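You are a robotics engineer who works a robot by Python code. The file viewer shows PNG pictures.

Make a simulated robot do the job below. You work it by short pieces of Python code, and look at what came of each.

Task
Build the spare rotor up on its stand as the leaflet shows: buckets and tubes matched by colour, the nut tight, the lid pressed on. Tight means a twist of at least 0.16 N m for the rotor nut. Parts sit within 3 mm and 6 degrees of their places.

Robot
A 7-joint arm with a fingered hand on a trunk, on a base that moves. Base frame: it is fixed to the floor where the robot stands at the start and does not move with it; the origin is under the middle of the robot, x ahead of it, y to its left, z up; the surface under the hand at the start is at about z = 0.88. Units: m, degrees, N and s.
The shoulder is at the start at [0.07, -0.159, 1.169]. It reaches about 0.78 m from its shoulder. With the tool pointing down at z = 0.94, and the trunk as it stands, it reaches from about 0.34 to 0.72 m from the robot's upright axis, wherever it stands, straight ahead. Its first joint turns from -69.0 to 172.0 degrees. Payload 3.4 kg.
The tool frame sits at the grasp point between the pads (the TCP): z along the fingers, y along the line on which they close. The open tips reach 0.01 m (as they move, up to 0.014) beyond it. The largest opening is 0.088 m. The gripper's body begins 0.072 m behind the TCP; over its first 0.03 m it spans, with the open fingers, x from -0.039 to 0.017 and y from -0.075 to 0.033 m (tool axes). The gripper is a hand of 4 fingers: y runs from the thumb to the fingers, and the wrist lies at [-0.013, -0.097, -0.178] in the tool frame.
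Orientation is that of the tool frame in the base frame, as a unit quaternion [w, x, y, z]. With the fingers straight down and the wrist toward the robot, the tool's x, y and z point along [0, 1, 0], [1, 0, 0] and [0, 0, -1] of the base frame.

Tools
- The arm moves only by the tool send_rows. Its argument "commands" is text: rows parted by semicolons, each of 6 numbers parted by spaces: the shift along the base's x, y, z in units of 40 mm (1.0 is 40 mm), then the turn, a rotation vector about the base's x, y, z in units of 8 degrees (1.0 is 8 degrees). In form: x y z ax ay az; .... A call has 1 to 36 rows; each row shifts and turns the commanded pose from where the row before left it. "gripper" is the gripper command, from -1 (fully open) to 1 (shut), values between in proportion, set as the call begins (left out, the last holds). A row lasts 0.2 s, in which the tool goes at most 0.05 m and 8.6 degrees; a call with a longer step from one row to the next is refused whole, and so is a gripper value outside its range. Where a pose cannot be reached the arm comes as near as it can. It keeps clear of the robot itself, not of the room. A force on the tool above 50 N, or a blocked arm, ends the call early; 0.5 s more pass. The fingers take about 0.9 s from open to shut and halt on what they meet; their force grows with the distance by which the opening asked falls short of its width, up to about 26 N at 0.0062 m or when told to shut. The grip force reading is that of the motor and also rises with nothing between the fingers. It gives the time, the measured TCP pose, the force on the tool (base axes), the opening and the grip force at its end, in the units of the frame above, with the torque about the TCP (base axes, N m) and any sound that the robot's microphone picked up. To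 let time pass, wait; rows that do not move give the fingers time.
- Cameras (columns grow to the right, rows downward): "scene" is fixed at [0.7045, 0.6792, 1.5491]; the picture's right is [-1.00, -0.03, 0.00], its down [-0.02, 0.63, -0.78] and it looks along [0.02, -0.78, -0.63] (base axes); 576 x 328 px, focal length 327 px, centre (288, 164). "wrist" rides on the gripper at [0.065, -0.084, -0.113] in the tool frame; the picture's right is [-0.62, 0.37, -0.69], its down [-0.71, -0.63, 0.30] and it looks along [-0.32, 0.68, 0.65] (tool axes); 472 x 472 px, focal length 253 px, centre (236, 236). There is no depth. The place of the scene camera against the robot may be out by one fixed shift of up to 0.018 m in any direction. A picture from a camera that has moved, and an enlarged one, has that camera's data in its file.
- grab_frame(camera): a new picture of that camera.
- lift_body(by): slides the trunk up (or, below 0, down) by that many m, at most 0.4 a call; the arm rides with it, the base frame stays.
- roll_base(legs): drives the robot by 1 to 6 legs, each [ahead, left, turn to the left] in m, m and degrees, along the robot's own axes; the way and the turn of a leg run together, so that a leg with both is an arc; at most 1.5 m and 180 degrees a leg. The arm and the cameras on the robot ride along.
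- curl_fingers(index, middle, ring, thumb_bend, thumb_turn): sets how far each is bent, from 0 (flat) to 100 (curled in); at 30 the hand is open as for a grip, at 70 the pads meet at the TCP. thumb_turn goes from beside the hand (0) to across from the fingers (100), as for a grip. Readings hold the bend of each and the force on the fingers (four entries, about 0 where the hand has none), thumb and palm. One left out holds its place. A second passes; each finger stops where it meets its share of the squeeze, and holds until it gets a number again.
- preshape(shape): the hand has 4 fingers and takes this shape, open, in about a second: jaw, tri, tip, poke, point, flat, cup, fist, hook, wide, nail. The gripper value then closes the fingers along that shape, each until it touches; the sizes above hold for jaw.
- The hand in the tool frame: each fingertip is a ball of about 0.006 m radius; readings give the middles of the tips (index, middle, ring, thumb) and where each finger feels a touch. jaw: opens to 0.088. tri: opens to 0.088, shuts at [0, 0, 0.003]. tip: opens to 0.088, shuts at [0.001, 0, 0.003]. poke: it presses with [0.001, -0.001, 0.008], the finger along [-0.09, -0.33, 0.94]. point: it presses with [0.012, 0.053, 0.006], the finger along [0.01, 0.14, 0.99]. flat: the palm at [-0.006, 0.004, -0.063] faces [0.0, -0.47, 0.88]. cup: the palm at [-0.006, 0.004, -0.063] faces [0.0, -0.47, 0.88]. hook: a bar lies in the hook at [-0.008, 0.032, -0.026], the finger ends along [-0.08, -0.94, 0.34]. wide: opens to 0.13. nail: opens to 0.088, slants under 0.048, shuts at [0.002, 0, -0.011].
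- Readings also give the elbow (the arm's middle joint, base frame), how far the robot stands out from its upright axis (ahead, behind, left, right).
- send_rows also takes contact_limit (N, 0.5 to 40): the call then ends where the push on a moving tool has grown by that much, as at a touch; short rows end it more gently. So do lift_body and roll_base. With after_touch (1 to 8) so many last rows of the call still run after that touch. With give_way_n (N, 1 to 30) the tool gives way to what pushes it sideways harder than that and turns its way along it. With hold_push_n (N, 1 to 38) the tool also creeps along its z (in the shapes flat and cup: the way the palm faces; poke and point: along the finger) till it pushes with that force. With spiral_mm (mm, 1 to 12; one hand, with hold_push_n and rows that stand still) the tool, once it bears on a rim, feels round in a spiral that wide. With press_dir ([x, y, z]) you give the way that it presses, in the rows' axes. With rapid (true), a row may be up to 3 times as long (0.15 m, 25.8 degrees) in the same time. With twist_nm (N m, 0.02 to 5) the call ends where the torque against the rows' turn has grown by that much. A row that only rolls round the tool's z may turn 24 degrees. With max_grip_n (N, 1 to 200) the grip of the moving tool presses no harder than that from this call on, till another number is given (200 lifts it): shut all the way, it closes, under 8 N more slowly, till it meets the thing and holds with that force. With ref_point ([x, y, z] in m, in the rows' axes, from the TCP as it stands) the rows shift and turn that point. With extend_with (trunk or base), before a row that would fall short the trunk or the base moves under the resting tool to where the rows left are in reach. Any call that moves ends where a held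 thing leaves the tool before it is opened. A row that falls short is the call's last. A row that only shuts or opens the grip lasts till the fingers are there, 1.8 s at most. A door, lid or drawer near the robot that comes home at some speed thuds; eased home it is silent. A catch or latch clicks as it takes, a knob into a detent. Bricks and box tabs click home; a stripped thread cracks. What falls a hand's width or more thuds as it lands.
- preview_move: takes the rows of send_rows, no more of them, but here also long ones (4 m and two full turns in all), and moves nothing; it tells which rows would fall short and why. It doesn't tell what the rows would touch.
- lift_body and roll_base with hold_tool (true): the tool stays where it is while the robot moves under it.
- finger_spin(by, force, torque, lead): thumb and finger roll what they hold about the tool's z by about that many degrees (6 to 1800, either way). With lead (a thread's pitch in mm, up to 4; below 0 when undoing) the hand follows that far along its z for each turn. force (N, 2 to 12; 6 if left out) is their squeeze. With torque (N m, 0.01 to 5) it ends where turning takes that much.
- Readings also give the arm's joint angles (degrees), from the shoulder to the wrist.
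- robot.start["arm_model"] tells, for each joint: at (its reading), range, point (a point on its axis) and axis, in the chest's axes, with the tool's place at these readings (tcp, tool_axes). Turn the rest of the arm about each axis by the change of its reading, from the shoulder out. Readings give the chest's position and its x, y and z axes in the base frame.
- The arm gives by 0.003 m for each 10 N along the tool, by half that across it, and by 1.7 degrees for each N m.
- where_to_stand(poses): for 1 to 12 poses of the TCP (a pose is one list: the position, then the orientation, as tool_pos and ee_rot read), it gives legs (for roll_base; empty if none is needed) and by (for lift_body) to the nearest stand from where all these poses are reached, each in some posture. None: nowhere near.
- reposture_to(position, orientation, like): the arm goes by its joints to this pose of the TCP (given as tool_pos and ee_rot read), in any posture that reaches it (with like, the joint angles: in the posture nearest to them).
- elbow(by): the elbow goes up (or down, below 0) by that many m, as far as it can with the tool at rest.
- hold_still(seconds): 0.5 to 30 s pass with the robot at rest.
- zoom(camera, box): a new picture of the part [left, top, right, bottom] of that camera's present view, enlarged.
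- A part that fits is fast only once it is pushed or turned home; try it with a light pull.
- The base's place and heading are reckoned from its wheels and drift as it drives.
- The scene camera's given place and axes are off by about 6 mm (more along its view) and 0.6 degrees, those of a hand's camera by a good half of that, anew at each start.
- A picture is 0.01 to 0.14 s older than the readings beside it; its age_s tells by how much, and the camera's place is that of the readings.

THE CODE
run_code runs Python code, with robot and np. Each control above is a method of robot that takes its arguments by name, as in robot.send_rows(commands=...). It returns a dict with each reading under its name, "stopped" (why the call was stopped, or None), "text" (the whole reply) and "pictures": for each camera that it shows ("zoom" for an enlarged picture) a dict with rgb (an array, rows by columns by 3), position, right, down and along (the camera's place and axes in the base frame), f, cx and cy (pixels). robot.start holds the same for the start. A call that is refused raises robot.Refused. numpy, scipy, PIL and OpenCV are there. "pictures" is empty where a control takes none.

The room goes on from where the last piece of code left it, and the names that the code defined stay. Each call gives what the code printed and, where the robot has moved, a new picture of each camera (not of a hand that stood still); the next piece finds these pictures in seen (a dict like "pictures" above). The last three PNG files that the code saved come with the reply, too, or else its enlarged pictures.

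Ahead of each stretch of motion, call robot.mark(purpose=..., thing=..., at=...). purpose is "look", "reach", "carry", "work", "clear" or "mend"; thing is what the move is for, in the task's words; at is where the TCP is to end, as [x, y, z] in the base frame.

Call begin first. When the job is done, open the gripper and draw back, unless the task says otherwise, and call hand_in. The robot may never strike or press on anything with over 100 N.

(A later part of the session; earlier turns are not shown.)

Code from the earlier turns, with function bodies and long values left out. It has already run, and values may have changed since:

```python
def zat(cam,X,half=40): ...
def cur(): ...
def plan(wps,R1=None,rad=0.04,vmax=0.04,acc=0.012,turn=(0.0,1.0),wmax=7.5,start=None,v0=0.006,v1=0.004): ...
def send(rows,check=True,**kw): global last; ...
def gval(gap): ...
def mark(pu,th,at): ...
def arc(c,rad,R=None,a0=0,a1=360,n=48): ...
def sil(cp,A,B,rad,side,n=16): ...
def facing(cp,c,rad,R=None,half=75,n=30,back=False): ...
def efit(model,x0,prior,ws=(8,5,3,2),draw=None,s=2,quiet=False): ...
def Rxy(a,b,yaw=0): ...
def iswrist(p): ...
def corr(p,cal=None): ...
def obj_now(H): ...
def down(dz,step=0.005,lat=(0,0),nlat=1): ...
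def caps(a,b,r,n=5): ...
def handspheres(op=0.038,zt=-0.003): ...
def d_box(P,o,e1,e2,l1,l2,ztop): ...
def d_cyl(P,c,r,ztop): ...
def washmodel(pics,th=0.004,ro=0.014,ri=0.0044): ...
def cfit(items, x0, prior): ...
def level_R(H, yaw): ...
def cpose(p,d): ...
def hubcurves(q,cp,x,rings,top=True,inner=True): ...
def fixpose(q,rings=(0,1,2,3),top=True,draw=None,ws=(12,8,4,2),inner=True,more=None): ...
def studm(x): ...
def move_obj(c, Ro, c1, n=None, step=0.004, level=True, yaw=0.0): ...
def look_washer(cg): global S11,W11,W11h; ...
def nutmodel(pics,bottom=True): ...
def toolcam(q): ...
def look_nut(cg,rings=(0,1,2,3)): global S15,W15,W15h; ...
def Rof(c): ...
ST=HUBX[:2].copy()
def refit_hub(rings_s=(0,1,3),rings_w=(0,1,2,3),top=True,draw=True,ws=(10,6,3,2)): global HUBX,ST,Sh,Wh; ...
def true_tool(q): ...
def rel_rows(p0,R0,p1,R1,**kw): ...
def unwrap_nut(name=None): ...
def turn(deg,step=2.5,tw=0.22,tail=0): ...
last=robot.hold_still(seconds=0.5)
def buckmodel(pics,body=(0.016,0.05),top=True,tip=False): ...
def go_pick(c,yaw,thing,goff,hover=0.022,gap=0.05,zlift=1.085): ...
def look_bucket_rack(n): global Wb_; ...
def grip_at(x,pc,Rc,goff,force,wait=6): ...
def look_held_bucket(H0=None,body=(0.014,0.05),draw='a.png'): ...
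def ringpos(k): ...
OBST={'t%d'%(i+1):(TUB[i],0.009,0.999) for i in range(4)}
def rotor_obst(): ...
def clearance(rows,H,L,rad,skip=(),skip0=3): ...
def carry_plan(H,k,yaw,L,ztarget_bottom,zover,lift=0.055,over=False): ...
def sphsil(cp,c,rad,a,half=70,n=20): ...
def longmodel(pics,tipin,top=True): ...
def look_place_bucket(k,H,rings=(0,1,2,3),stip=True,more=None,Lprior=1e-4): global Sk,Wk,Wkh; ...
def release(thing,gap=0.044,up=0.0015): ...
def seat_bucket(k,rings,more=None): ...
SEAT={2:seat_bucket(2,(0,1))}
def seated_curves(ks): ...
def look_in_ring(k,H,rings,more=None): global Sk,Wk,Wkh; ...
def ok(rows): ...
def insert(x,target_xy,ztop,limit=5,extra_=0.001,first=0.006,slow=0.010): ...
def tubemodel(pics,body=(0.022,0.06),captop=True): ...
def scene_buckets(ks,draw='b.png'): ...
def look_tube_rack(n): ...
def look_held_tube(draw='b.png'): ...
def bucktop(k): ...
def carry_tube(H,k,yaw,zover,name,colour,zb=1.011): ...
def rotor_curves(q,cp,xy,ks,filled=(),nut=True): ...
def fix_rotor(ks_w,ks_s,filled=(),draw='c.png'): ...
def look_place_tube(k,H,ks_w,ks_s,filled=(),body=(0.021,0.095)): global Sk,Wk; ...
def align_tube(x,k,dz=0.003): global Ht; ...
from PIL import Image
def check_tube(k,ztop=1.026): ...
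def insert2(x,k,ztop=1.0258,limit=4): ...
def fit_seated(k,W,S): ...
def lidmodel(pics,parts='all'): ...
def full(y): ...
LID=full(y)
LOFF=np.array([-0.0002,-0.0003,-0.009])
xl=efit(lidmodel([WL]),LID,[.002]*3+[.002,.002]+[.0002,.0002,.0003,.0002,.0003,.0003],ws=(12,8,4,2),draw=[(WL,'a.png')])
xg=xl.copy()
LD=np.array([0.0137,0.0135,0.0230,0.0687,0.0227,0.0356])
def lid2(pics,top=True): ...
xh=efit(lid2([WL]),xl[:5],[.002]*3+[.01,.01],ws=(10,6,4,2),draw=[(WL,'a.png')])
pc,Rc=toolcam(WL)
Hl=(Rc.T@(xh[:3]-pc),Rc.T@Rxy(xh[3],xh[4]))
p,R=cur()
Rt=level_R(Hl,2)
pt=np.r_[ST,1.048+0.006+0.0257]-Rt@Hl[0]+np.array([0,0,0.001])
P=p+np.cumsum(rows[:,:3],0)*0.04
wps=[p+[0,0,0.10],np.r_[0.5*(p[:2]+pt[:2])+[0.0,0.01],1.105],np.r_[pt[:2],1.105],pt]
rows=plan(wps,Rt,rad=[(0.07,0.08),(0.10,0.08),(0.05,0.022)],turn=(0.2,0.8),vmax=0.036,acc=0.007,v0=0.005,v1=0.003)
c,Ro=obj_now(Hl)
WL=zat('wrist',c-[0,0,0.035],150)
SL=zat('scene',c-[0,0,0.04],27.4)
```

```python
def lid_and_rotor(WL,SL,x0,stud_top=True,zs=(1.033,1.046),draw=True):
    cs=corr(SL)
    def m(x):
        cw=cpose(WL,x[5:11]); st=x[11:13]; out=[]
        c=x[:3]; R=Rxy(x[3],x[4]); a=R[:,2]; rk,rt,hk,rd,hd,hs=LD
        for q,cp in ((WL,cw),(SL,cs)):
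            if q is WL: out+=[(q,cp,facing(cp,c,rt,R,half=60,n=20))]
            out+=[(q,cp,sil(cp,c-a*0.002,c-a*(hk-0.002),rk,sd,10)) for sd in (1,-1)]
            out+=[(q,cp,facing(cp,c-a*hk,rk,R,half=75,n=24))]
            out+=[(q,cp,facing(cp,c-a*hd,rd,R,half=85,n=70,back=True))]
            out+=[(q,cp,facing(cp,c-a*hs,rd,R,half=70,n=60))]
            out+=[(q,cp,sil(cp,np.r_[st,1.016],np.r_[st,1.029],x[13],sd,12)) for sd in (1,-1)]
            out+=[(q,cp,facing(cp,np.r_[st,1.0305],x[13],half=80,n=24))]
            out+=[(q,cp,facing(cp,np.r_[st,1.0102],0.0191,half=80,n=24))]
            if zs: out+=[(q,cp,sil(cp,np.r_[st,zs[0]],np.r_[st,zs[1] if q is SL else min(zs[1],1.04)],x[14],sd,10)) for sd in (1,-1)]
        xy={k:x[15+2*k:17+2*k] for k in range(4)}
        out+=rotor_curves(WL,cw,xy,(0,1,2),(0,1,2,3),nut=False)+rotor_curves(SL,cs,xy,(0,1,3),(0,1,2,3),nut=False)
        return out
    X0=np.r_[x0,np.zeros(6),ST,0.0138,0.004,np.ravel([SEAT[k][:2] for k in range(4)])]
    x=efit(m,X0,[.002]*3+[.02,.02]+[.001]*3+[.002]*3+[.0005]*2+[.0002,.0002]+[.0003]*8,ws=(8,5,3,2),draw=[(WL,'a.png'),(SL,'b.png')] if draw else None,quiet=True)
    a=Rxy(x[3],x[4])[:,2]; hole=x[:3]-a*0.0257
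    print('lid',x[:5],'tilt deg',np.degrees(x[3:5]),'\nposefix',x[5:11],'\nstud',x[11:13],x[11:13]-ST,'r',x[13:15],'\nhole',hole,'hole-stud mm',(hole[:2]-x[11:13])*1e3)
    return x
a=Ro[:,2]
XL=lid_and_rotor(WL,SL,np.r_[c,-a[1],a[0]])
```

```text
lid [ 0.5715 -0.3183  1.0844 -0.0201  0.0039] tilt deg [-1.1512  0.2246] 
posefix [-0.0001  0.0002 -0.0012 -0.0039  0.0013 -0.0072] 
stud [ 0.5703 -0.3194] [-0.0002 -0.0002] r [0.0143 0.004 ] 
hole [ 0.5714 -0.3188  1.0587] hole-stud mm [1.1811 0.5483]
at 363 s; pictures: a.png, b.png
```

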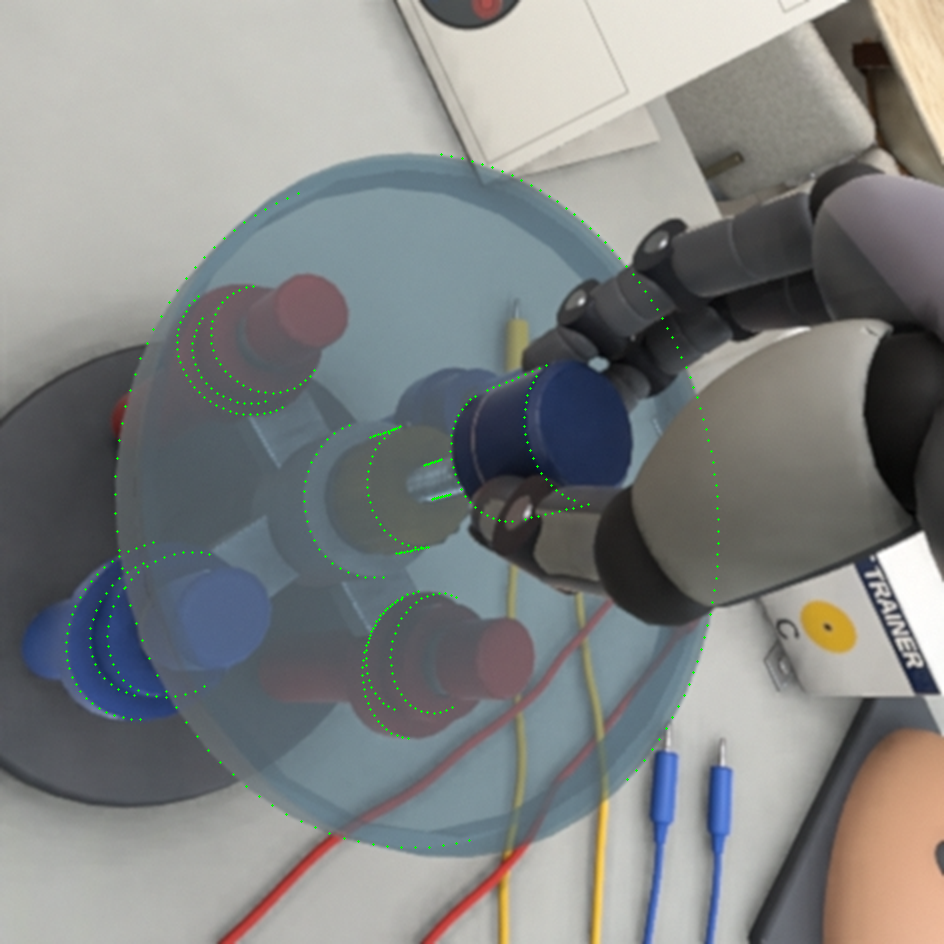

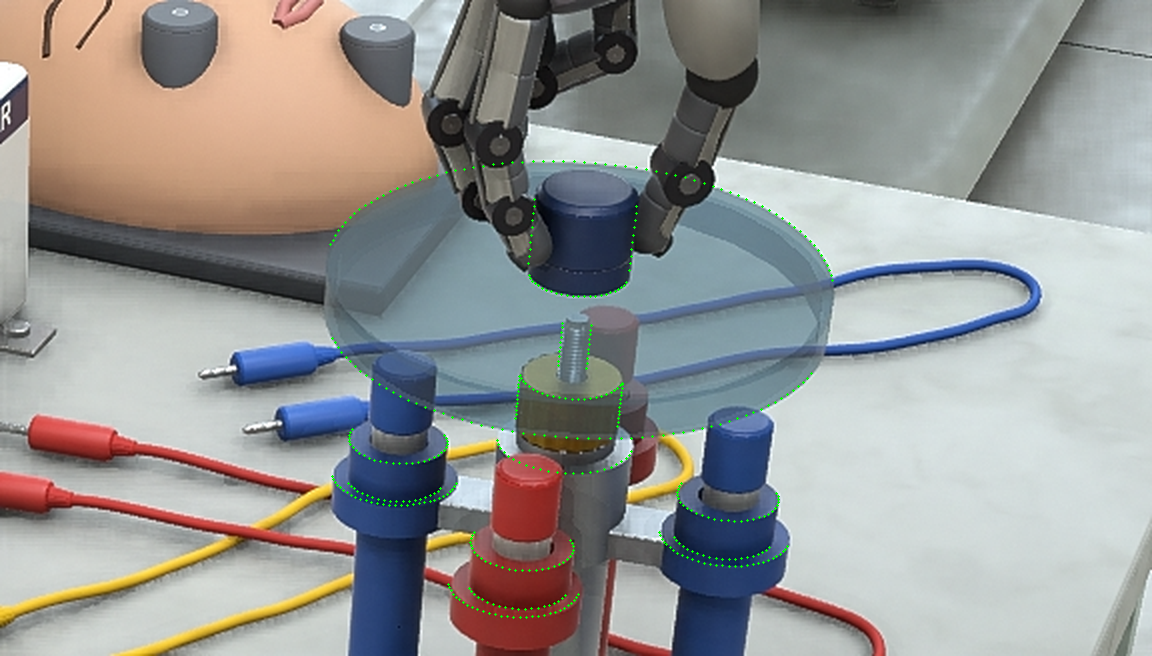

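```python
mark('carry','lid',np.r_[ST,1.060])
p0=cur()[0]
r1=move_obj(XL[:3],Rxy(XL[3],XL[4]),np.r_[XL[11:13],XL[2]-0.005],n=2)
rows=np.vstack([r1,down(0.020,step=0.002)])
send(rows,contact_limit=3); dz=cur()[0][2]-p0[2]; print('dz',dz,'underside',1.0587+dz); print([l for l in last['text'].split('\n') if 'sound' in l or 'click' in l])
c=np.r_[ST,XL[2]+dz]
WL=zat('wrist',c-[0,0,0.035],150); SL=zat('scene',c-[0,0,0.03],27.4)
XL2=lid_and_rotor(WL,SL,np.r_[c,0,0],zs=None)
```

```text
t 365.9 pos [ 0.5685 -0.3196  1.0595] yaw 1.6 zax [0.0053 0.0284] F [1.2, 1.1, -0.4] T [-0.02, 0.01, -0.02] gap 0.0185 ff [9.7, 6.5, 0.0, 0.0, 14.7, 0.1] q [145.8, 108.6, 73.0, 72.0, -90.6, -92.9, -41.9] stop: stopped in row 11: the force on the tool changed by as much as was asked; the commanded pose now lies on the row's line, as far along as the tool got
    touch: [[0.0069, 0.0115, 0.0046], [-0.006, 0.0138, 0.0033], -, [-0.0005, -0.0139, 0.0031]] | joints allow a turn about the tool's z of: [130.0, -50.0] | stopped in row 11: the force on the tool changed by as much as was asked; the commanded pose now lies on the row's line, as far along as the tool got
dz -0.019099999999999895 underside 1.0396
[]
lid [ 0.5698 -0.3195  1.0652 -0.0015  0.0024] tilt deg [-0.0883  0.1402] 
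posefix [ 0.0016 -0.0001 -0.0013 -0.0023  0.0007 -0.0071] 
stud [ 0.5703 -0.3194] [-0.0001 -0.0002] r [0.0142 0.004 ] 
hole [ 0.5698 -0.3195  1.0395] hole-stud mm [-0.5533 -0.1229]
at 366 s; pictures: scene, wrist, a.png, b.png
```

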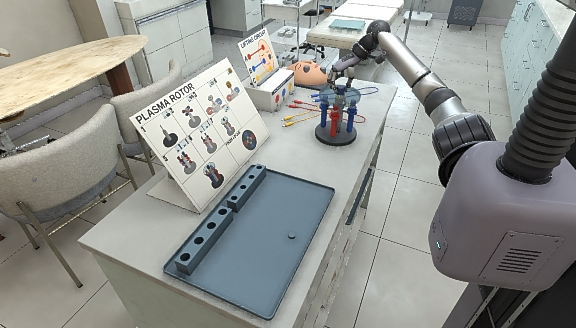

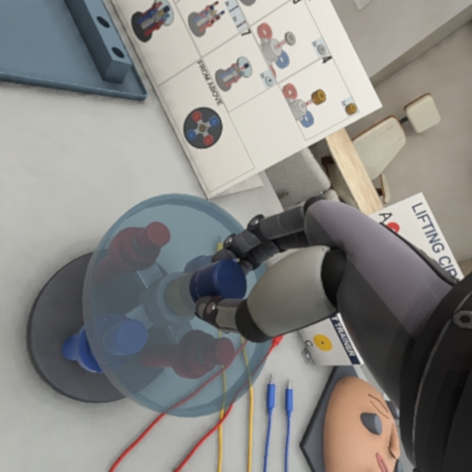

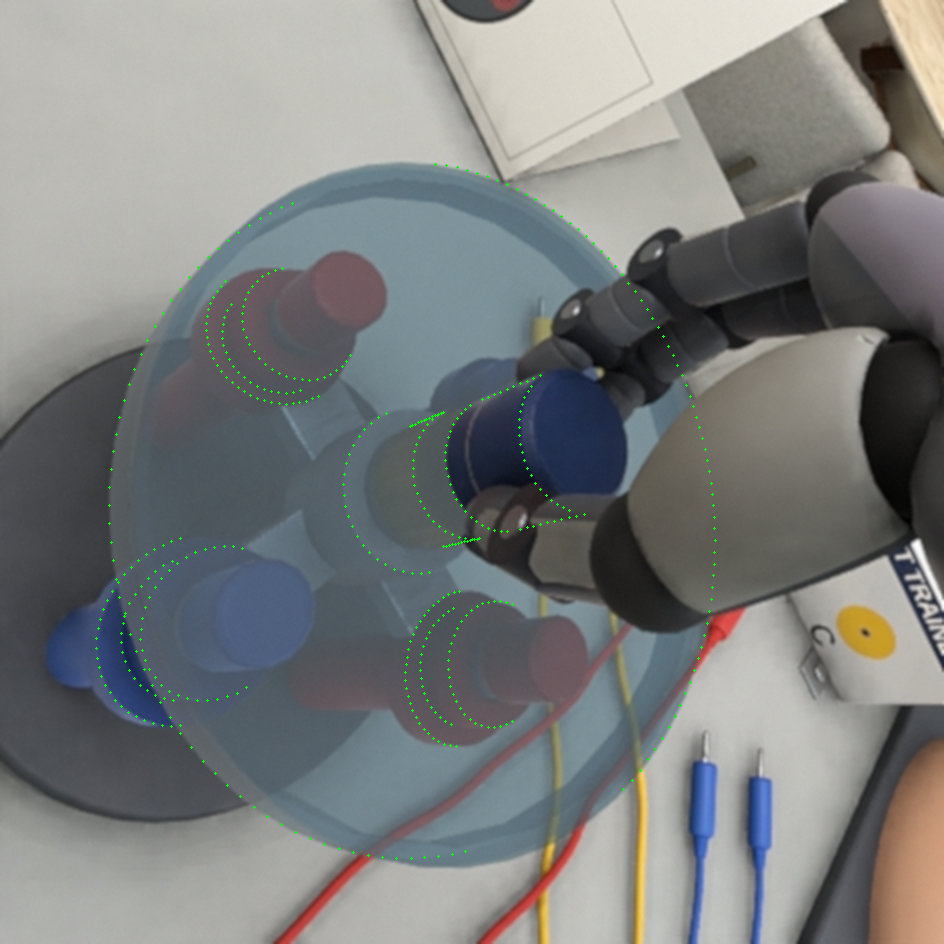

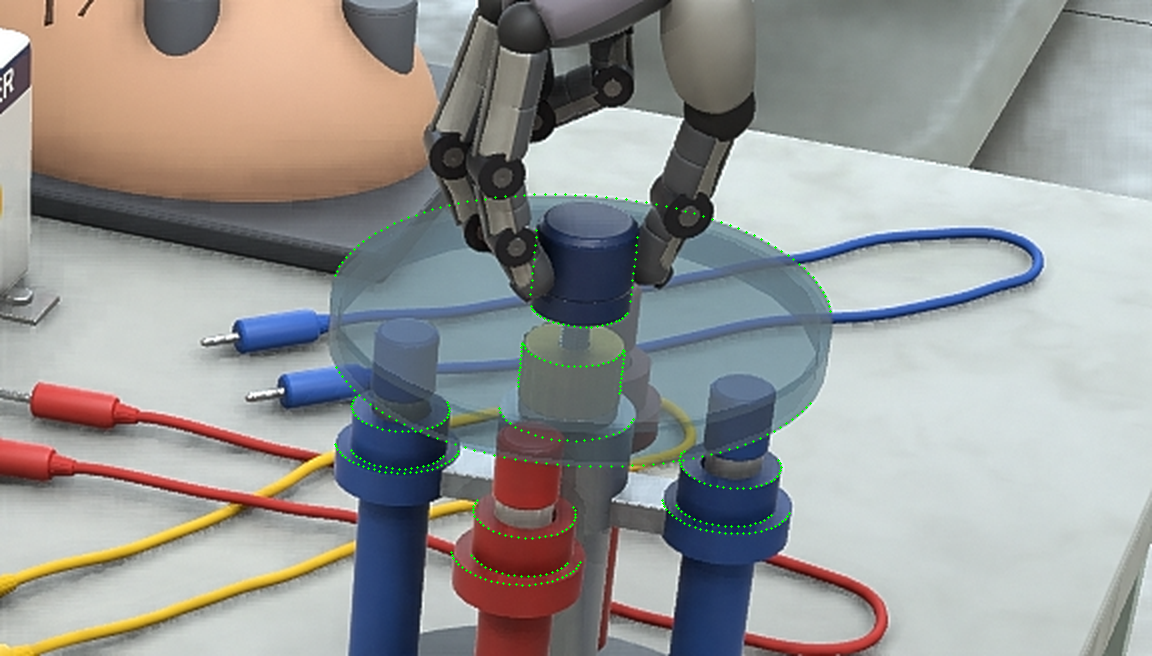

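```python
print(last['text'][-700:])
mark('work','lid',cur()[0]-[0,0,0.003])
p0=cur()[0]
send(np.zeros((6,6)),hold_push_n=15,press_dir=[0,0,-1],check=False)
print(last['text']); print('dz',cur()[0]-p0)
WL=zat('wrist',c-[0,0,0.035],150); SL=zat('scene',c-[0,0,0.03],27.4)
XL3=lid_and_rotor(WL,SL,XL2[:5]-[0,0,0.001,0,0],zs=None)
```

```text
0222, -0.003, -0.0549], [0.0002, -0.0169, 0.0026]]
touch: [[0.0069, 0.0115, 0.0046], [-0.006, 0.0138, 0.0033], -, [-0.0005, -0.0139, 0.0031]]
joint angles: [145.8, 108.6, 73.0, 72.0, -90.6, -92.9, -41.9]
elbow: [0.3175, -0.1206, 1.1104]
joints allow a turn about the tool's z of: [130.0, -50.0]
trunk travel left (down, up): [-0.791, 0.049]
robot x, y, heading: [0.3326, 0.3173, -7.5]
stands out: [0.367, 0.259, 0.264, 0.681]
chest position: [0.3299, 0.3113, 1.1682]
chest axes: [[0.992, -0.1265, 0.0], [0.1265, 0.992, 0.002], [-0.0003, -0.002, 1.0]]
stopped in row 11: the force on the tool changed by as much as was asked; the commanded pose now lies on the row's line, as far along as the tool got
t 367.2 pos [ 0.5692 -0.3181  1.058 ] yaw 1.8 zax [0.0152 0.0214] F [0.8, -1.8, 14.2] T [0.0, 0.04, -0.06] gap 0.0191 ff [10.4, 8.3, 0.0, 0.0, 17.3, 0.0] q [145.7, 108.8, 72.6, 71.9, -90.4, -92.1, -42.4] stop: None
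    mean force: [0.95, -0.96, 9.85] | touch: [[0.0072, 0.0117, 0.0034], [-0.0057, 0.013, 0.0022], -, [-0.0011, -0.0132, 0.0031]] | joints allow a turn about the tool's z of: [130.0, -50.0]
time_s: 367.2
tool_pos: [0.5692, -0.3181, 1.058]
ee_rot: [-0.002, 0.696, 0.718, 0.013]
force: [0.8, -1.8, 14.2]
mean force: [0.95, -0.96, 9.85]
wrist_torque: [0.0, 0.04, -0.06]
finger_gap: 0.0191
grip_force: 16.1
shape: tri
bend: [62.0, 62.0, 100.0, 61.0, 100.0]
finger forces: [10.4, 8.3, 0.0, 0.0, 17.3, 0.0]
fingertips: [[0.0079, 0.0148, 0.0032], [-0.0082, 0.0142, 0.0017], [-0.0222, -0.003, -0.0549], [-0.0007, -0.0182, 0.002]]
touch: [[0.0072, 0.0117, 0.0034], [-0.0057, 0.013, 0.0022], -, [-0.0011, -0.0132, 0.0031]]
joint angles: [145.7, 108.8, 72.6, 71.9, -90.4, -92.1, -42.4]
elbow: [0.3175, -0.1206, 1.1104]
joints allow a turn about the tool's z of: [130.0, -50.0]
trunk travel left (down, up): [-0.791, 0.049]
robot x, y, heading: [0.3326, 0.3173, -7.5]
stands out: [0.367, 0.259, 0.264, 0.68]
chest position: [0.3283, 0.3123, 1.1689]
chest axes: [[0.992, -0.1265, 0.0012], [0.1265, 0.992, 0.0003], [-0.0012, -0.0001, 1.0]]
dz [ 0.0007  0.0015 -0.0015]
lid [ 0.5698 -0.3194  1.0649 -0.0022  0.0023] tilt deg [-0.1269  0.1294] 
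posefix [ 0.0003  0.0021 -0.0013 -0.0035 -0.0002 -0.0043] 
stud [ 0.5704 -0.3196] [-0.0001 -0.0003] r [0.0141 0.004 ] 
hole [ 0.5698 -0.3194  1.0392] hole-stud mm [-0.6164  0.1375]
at 367 s; pictures: scene, wrist, a.png, b.png
```

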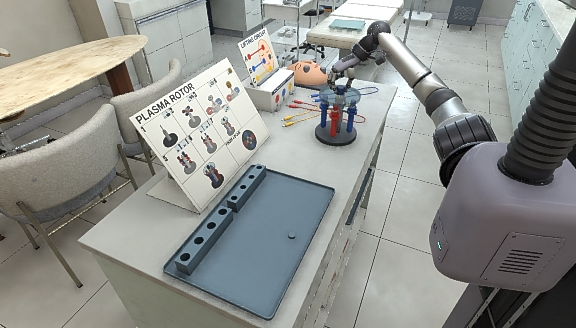

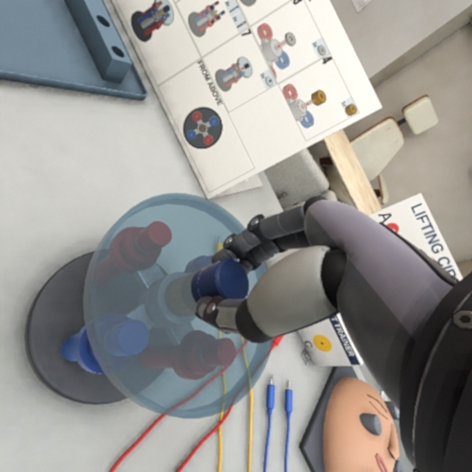

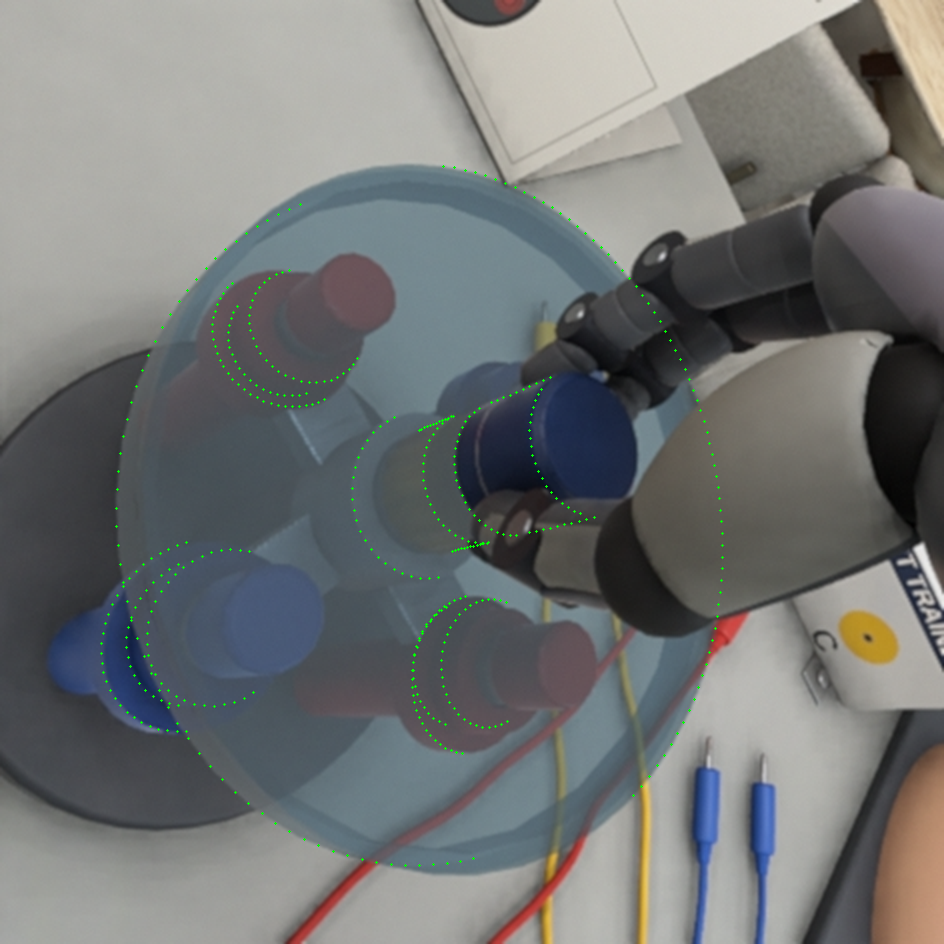

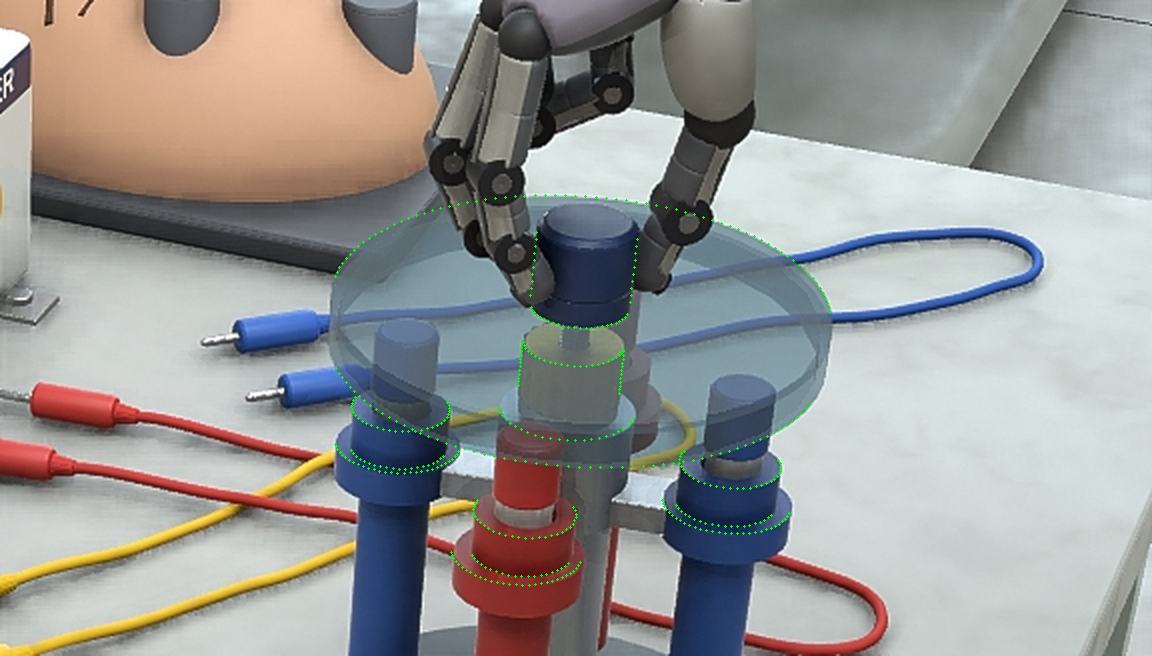

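```python
p1=cur()[0]
send(np.zeros((7,6)),hold_push_n=24,press_dir=[0,0,-1],check=False)
print(last['text'][:200], '...', last['text'][-250:]); print('dz',cur()[0]-p1, [k for k in last.keys()])
WL=zat('wrist',c-[0,0,0.035],150); SL=zat('scene',c-[0,0,0.03],27.4)
XL4=lid_and_rotor(WL,SL,XL3[:5]-[0,0,0.0005,0,0],zs=None)
```

```text
t 368.8 pos [ 0.5683 -0.3183  1.0562] yaw 1.8 zax [0.0209 0.0187] F [0.0, -3.0, 22.8] T [0.01, 0.05, -0.04] gap 0.0213 ff [9.8, 10.4, 0.0, 0.1, 18.9, 0.0] q [145.5, 109.1, 72.3, 72.0, -90.2, -91.3, -42.7] stop: None
    mean force: [0.36, -2.28, 19.84] | touch: [[0.0062, 0.012, 0.0034], [-0.0055, 0.0137, 0.0016], -, [-0.0014, -0.0129, 0.0014]] | joints allow a turn about the tool's z of: [130.0, -50.0] | heard: snap
time_s: 368.8
tool_pos: [0.5683, -0.3183, 1.0562]
ee_rot: [0.001, 0.696, 0.718, 0.014]
force: [0.0, -3.0, 22.8]
mean force: [0.36, -2.28, 19.84]
wrist_torque: [0.01, 0.05, -0.04]
finger_gap: 0.0213
gr ... wn, up): [-0.791, 0.049]
robot x, y, heading: [0.3326, 0.3173, -7.5]
stands out: [0.367, 0.259, 0.264, 0.679]
chest position: [0.3281, 0.3136, 1.1691]
chest axes: [[0.992, -0.1265, 0.0021], [0.1265, 0.992, -0.0006], [-0.002, 0.0009, 1.0]]
heard: snap
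dz [-0.0009 -0.0002 -0.0018] ['stopped', 'text', 'time_s', 'tool_pos', 'ee_rot', 'force', 'mean force', 'wrist_torque', 'finger_gap', 'grip_force', 'shape', 'bend', 'finger forces', 'fingertips', 'touch', 'joint angles', 'elbow', "joints allow a turn about the tool's z of", 'trunk travel left (down, up)', 'robot x, y, heading', 'stands out', 'chest position', 'chest axes', 'heard', 'pictures']
lid [ 0.5703 -0.3193  1.064  -0.0021  0.0032] tilt deg [-0.1218  0.1815] 
posefix [ 0.0006  0.0017 -0.0008 -0.0027 -0.0001 -0.0082] 
stud [ 0.5704 -0.3196] [-0.     -0.0004] r [0.0141 0.004 ] 
hole [ 0.5702 -0.3193  1.0383] hole-stud mm [-0.1745  0.2481]
at 369 s; pictures: scene, wrist, a.png, b.png
```

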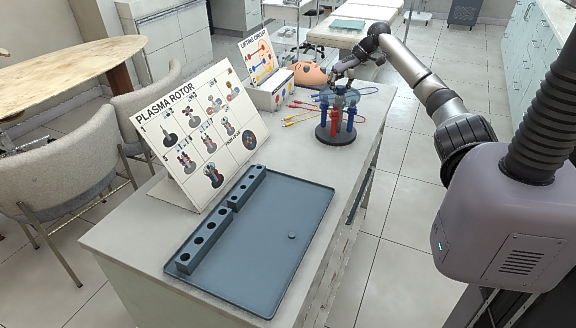

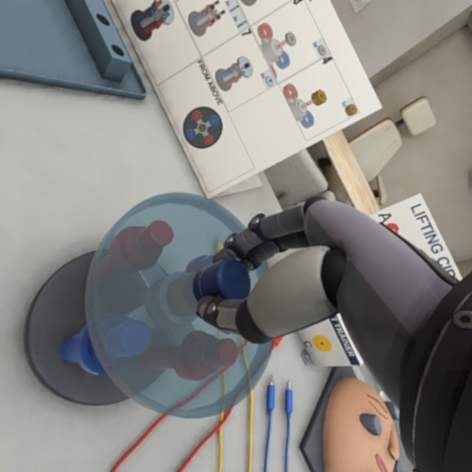

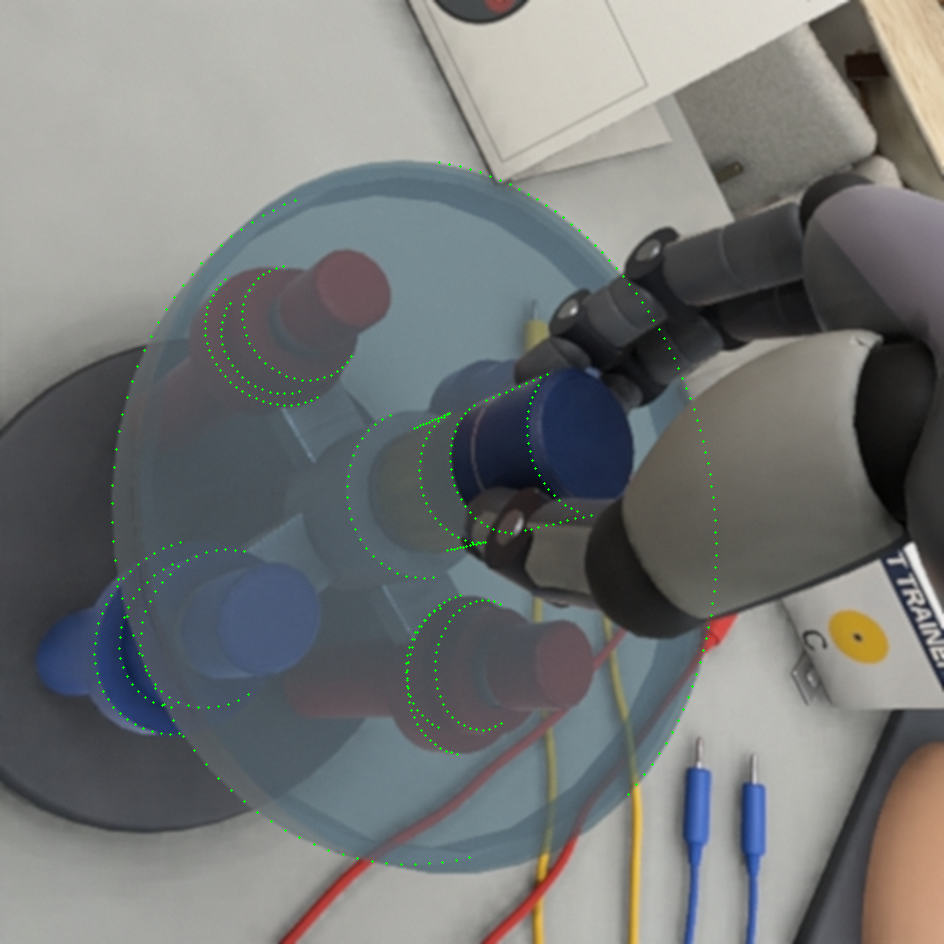

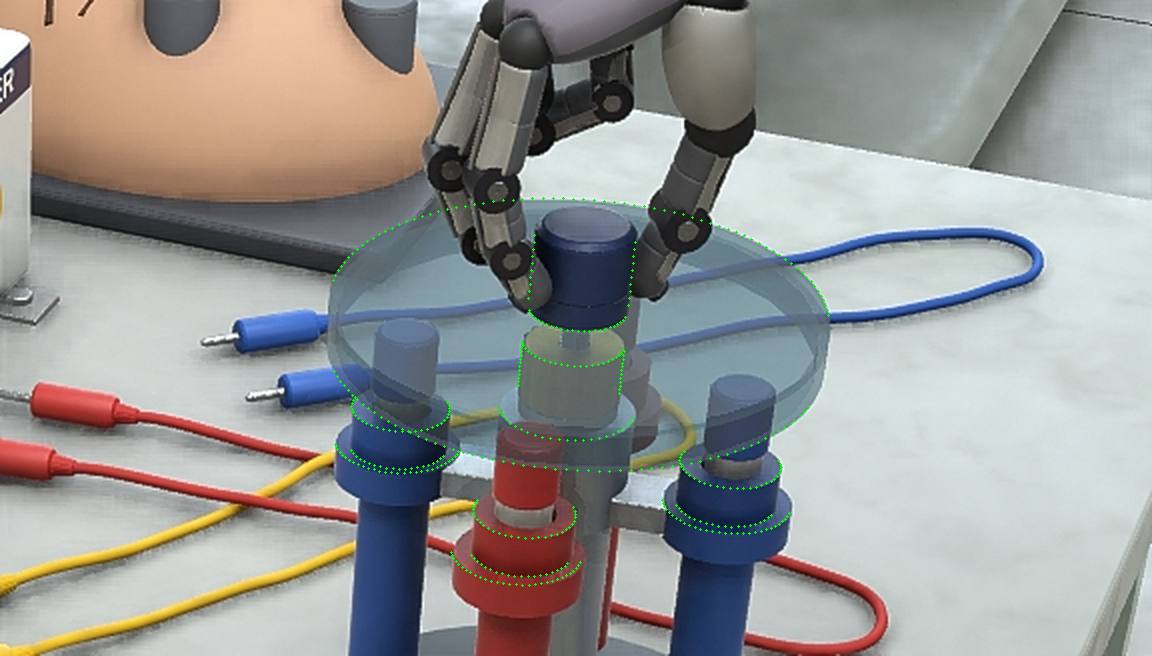

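```python
mark('work','lid',cur()[0]+[0,0,0.004])
send(down(-0.007,step=0.0035),check=False)
F=last['force'][2]; print(F)
if F>-2:
    send(down(-0.007,step=0.0007),contact_limit=float(np.clip(F+3.0,1.5,12)),check=False)
print(last.get('heard'))
WL=zat('wrist',c-[0,0,0.035],150); SL=zat('scene',c-[0,0,0.03],27.4)
XL5=lid_and_rotor(WL,SL,XL4[:5],zs=None)
```

```text
t 369.5 pos [ 0.5687 -0.3186  1.0564] yaw 1.8 zax [0.0124 0.0214] F [0.2, -0.2, 12.5] T [-0.03, 0.08, -0.05] gap 0.0213 ff [9.7, 8.8, 0.1, 0.0, 17.2, 0.1] q [145.3, 108.9, 72.7, 71.9, -90.2, -91.8, -42.4] stop: None
    touch: [[0.0064, 0.0117, 0.0034], [-0.006, 0.0126, 0.0029], -, [-0.0008, -0.0127, 0.0017]] | joints allow a turn about the tool's z of: [130.0, -50.0]
12.5
t 371.8 pos [ 0.5683 -0.32    1.0579] yaw 1.8 zax [0.0095 0.027 ] F [0.5, 2.1, 1.3] T [-0.02, 0.0, 0.02] gap 0.0211 ff [9.0, 7.3, 0.1, 0.0, 14.8, 0.0] q [145.1, 108.7, 73.1, 72.1, -90.2, -92.4, -42.1] stop: None
    touch: [[0.0062, 0.013, 0.003], [-0.006, 0.013, 0.0027], -, [-0.0016, -0.013, 0.0023]] | joints allow a turn about the tool's z of: [130.0, -50.0]
None
lid [ 0.5703 -0.3193  1.064  -0.0019  0.003 ] tilt deg [-0.1116  0.1746] 
posefix [ 0.0008  0.0001 -0.0006 -0.004  -0.0005 -0.0077] 
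stud [ 0.5703 -0.3196] [-0.0001 -0.0004] r [0.0141 0.004 ] 
hole [ 0.5702 -0.3193  1.0383] hole-stud mm [-0.1219  0.2973]
at 372 s; pictures: scene, wrist, a.png, b.png
```

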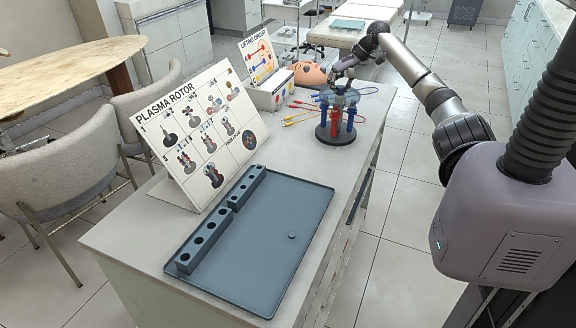

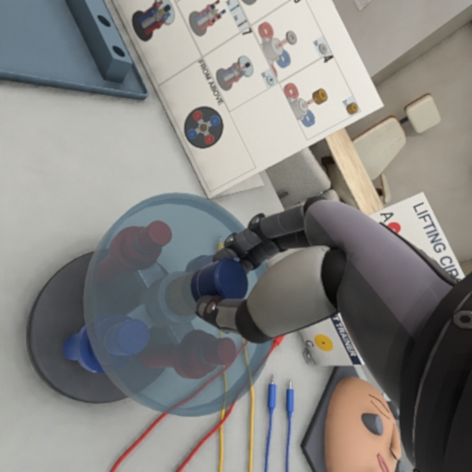

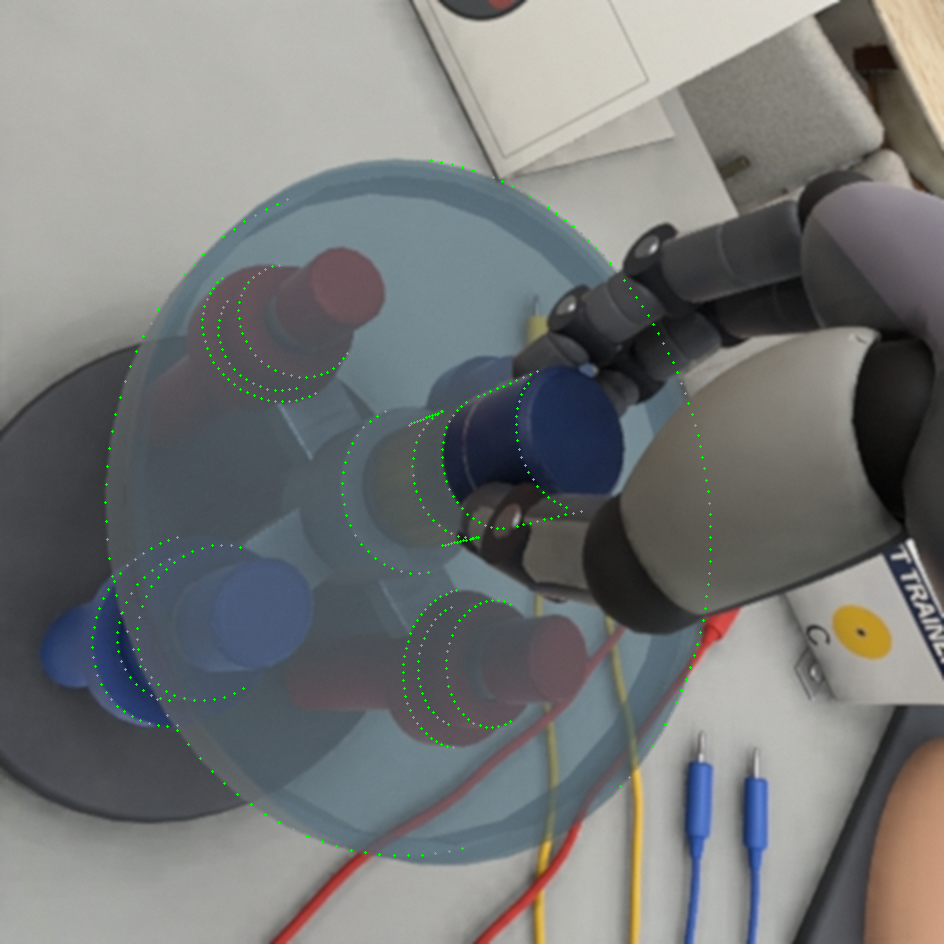

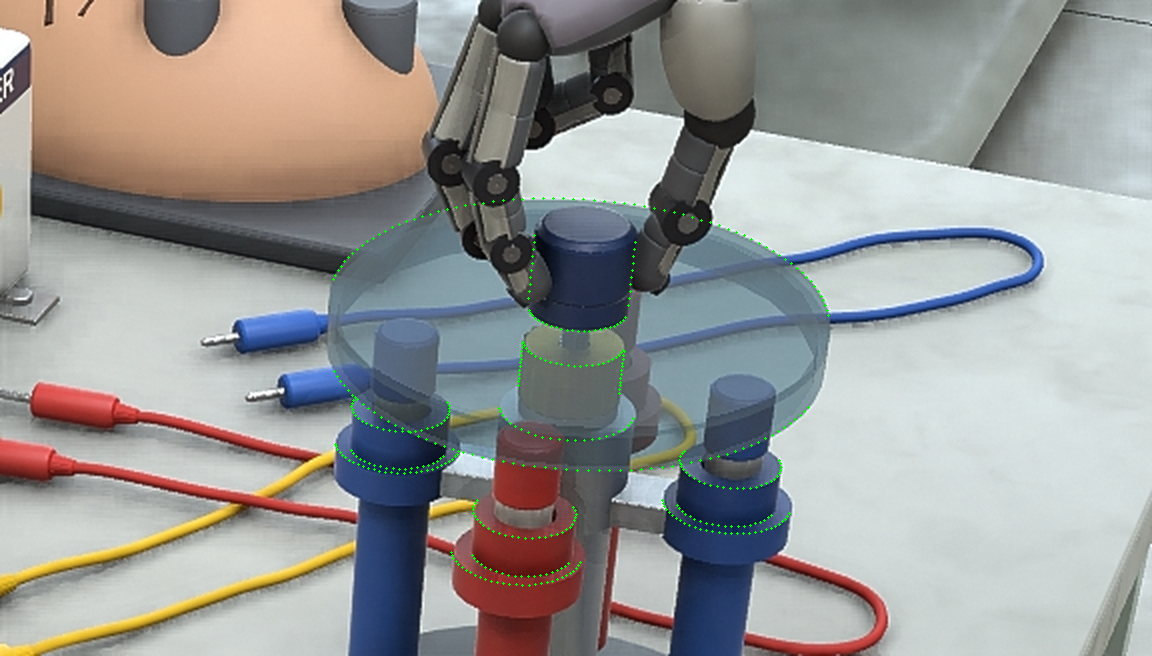

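```python
rows=np.vstack([down(-0.003,step=0.001,lat=(0,0.0008),nlat=3),np.zeros((2,6))])
send(rows,check=False); print(last.get('heard'))
WL=zat('wrist',c-[0,0,0.035],150); SL=zat('scene',c-[0,0,0.03],27.4)
XL6=lid_and_rotor(WL,SL,XL4[:5],zs=None,draw=False)
```

```text
t 372.9 pos [ 0.5691 -0.3183  1.0581] yaw 1.8 zax [0.0067 0.027 ] F [-0.9, 0.2, -4.7] T [-0.05, 0.0, -0.02] gap 0.0204 ff [7.7, 7.2, 0.1, 0.1, 14.9, 0.1] q [145.1, 108.8, 73.3, 72.5, -90.3, -92.6, -41.6] stop: None
    mean force: [-1.08, 0.76, -4.15] | touch: [[0.0057, 0.0131, 0.0025], [-0.0054, 0.0132, 0.0037], -, [-0.0007, -0.0126, 0.0025]] | joints allow a turn about the tool's z of: [120.0, -50.0]
None
lid [ 0.5703 -0.3192  1.064  -0.0018  0.0033] tilt deg [-0.103   0.1873] 
posefix [ 0.0002  0.0005 -0.0004 -0.004   0.0004 -0.006 ] 
stud [ 0.5704 -0.3195] [-0.0001 -0.0003] r [0.0141 0.004 ] 
hole [ 0.5702 -0.3193  1.0383] hole-stud mm [-0.1337  0.2765]
at 373 s; pictures: scene, wrist, 723_zoom.png, 725_zoom.png
```

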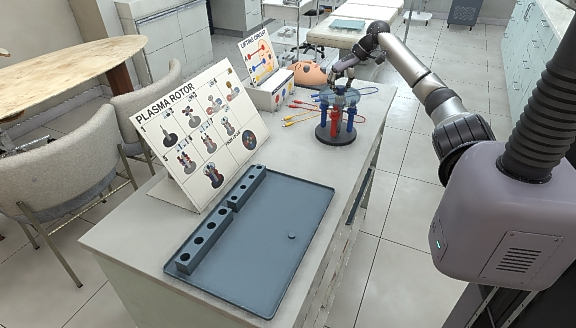

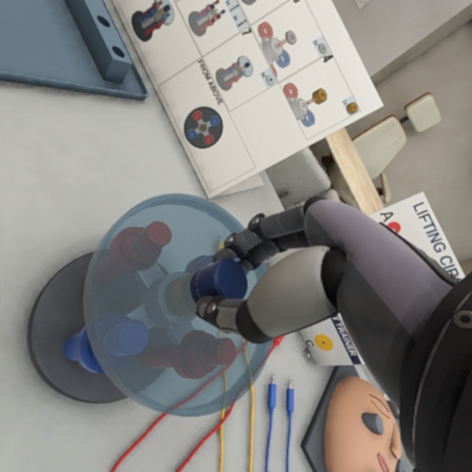

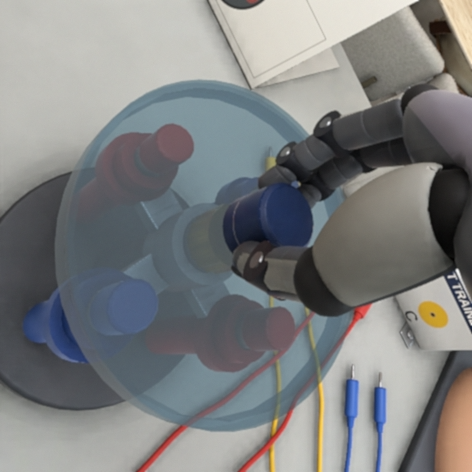

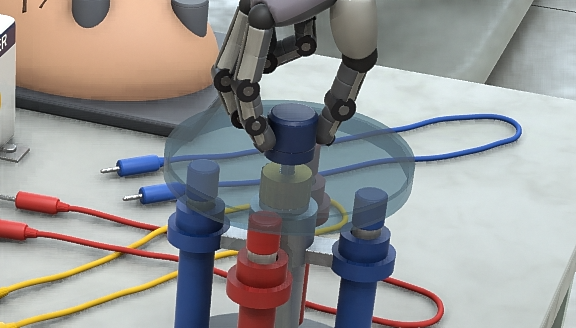

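```python
p,R=cur(); pe=np.array([0.565,-0.22,1.17])
mark('clear','lid',pe)
send(np.zeros((2,6)),gripper=gval(0.05),check=False)
rows=plan([[p[0],p[1],1.135],pe],None,rad=[(0.045,0.06)],vmax=0.035,acc=0.009)
send(rows,gripper=-1.0)
WL=zat('wrist',np.r_[ST,1.0],85); SL=zat('scene',np.r_[ST,0.985],34)
Image.fromarray(WL['rgb']).resize((944,944),Image.LANCZOS).save('a.png'); Image.fromarray(SL['rgb']).resize((1152,656),Image.LANCZOS).save('b.png')
```

```text
t 375.4 pos [ 0.5679 -0.3184  1.0598] yaw 1.8 zax [0.0095 0.027 ] F [-0.4, 1.3, 0.2] T [0.01, -0.01, -0.02] gap 0.0501 ff [0.0, 0.1, 0.1, 0.1, 0.0, 0.0] q [145.0, 108.9, 73.4, 72.6, -90.3, -92.6, -41.7] stop: None
    mean force: [0.17, -0.46, -0.11] | joints allow a turn about the tool's z of: [130.0, -50.0]
t 377.4 pos [ 0.5665 -0.2219  1.1695] yaw 1.8 zax [0.0081 0.0256] F [-0.4, -1.3, -0.6] T [-0.04, 0.02, 0.0] gap 0.0856 ff [0.0, 0.0, 0.1, 0.1, 0.1, 0.0] q [147.8, 106.7, 86.3, 93.6, -88.4, -108.0, -18.0] stop: None
    joints allow a turn about the tool's z of: [70.0, -40.0]
at 377 s; pictures: scene, wrist, a.png, b.png
```

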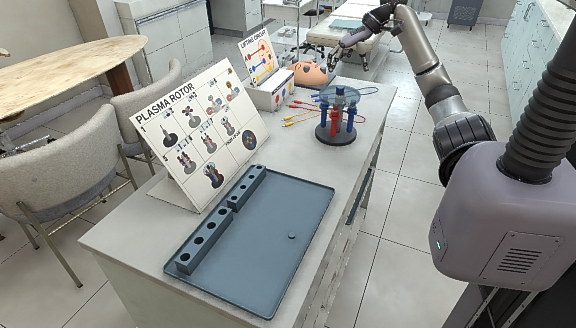

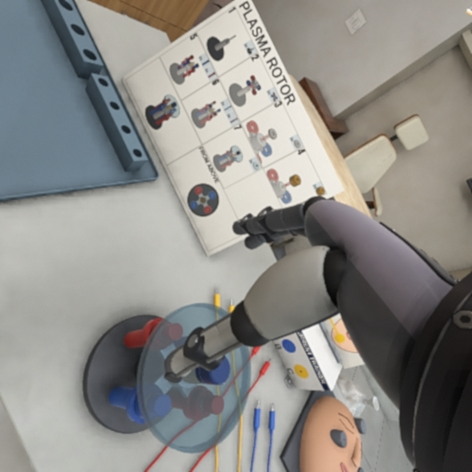

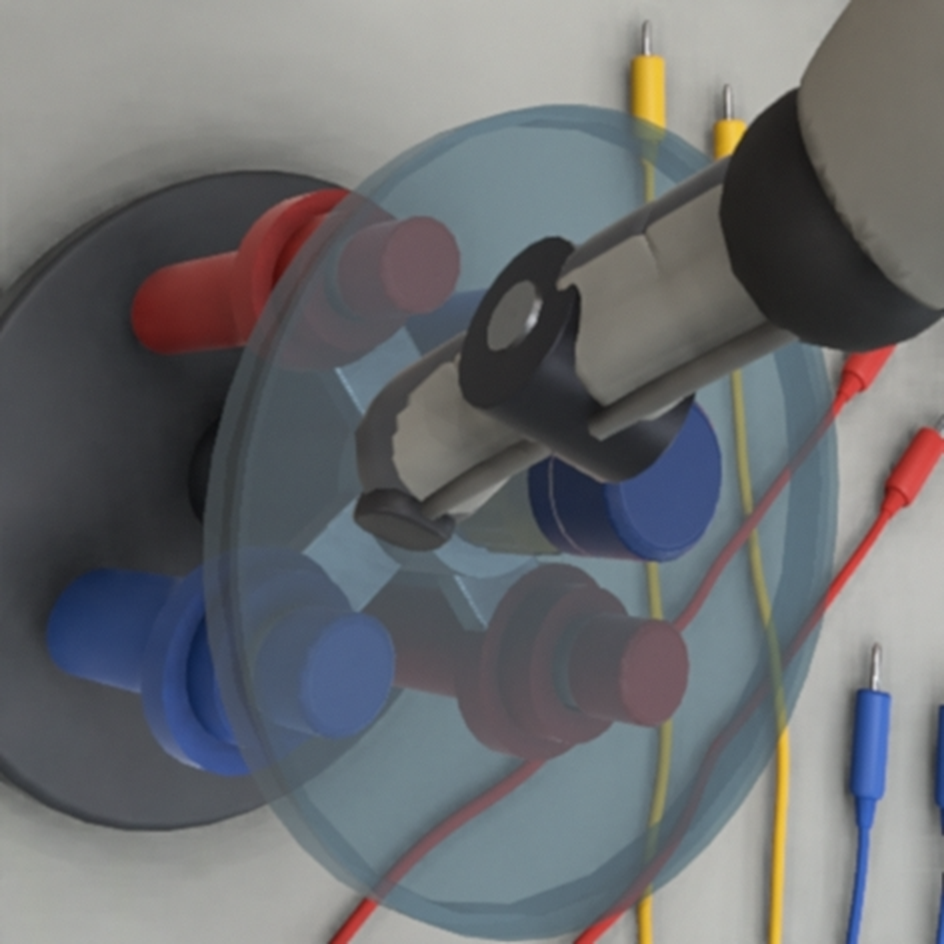

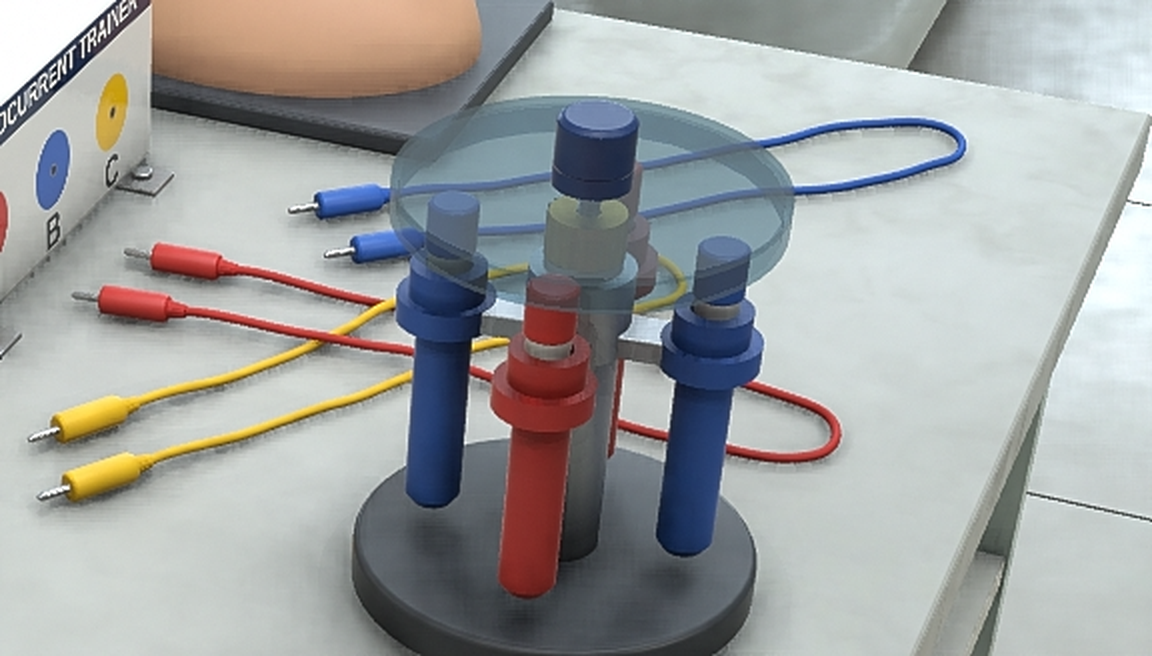

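```python
SL=zat('scene',np.r_[ST,1.02],27.4); cs=corr(SL)
def m(x):
    c=np.r_[x[0],ST[1]-0.0002,x[1]]; R=Rxy(x[2],x[3]); a=R[:,2]; rk,rt,hk,rd,hd,hs=LD
    out=[(SL,cs,sil(cs,c-a*0.002,c-a*(hk-0.002),rk,sd,10)) for sd in (1,-1)]+[(SL,cs,facing(cs,c-a*hk,rk,R,half=75,n=24)),(SL,cs,facing(cs,c-a*hd,rd,R,half=85,n=70,back=True)),(SL,cs,facing(cs,c-a*hs,rd,R,half=70,n=60))]
    for i,k in enumerate((0,1,3)):
        ct=np.r_[x[4+2*i],bucktop(k)[1],x[5+2*i]]
        out+=[(SL,cs,arc(ct,0.0080,n=24))]+[(SL,cs,sil(cs,ct-[0,0,.003],ct-[0,0,.016],0.0089,sd,8)) for sd in (1,-1)]+[(SL,cs,facing(cs,ct-[0,0,0.0178],0.0089,half=60,n=14))]
    return out
x=efit(m,np.r_[ST[0],1.064,0,0,np.ravel([[bucktop(k)[0],1.0255] for k in (0,1,3)])],[.002,.002,.02,.02]+[.002]*6,ws=(6,4,2),draw=[(SL,'a.png')],quiet=True)
print('lid x off',x[0]-ST[0],'z',x[1],'tilt',np.degrees(x[2:4])); print([(k,round((x[4+2*i]-ringpos(k)[0])*1e3,1),round(x[5+2*i],4)) for i,k in enumerate((0,1,3))])
A=robot.start['pictures']['scene']['rgb']; B=robot.grab_frame(camera='scene')['pictures']['scene']['rgb']
Image.fromarray(np.vstack([np.asarray(A)[20:328,60:420],np.asarray(B)[20:328,60:420]]).astype(np.uint8)).resize((720,1232),Image.LANCZOS).save('b.png')
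```

```text
lid x off -0.00015472238800173788 z 1.0639867832704204 tilt [-0.0924  0.0944]
[(0, np.float64(-0.7), np.float64(1.026)), (1, np.float64(-0.3), np.float64(1.026)), (3, np.float64(-0.4), np.float64(1.0262))]
at 377 s; pictures: a.png, b.png
```

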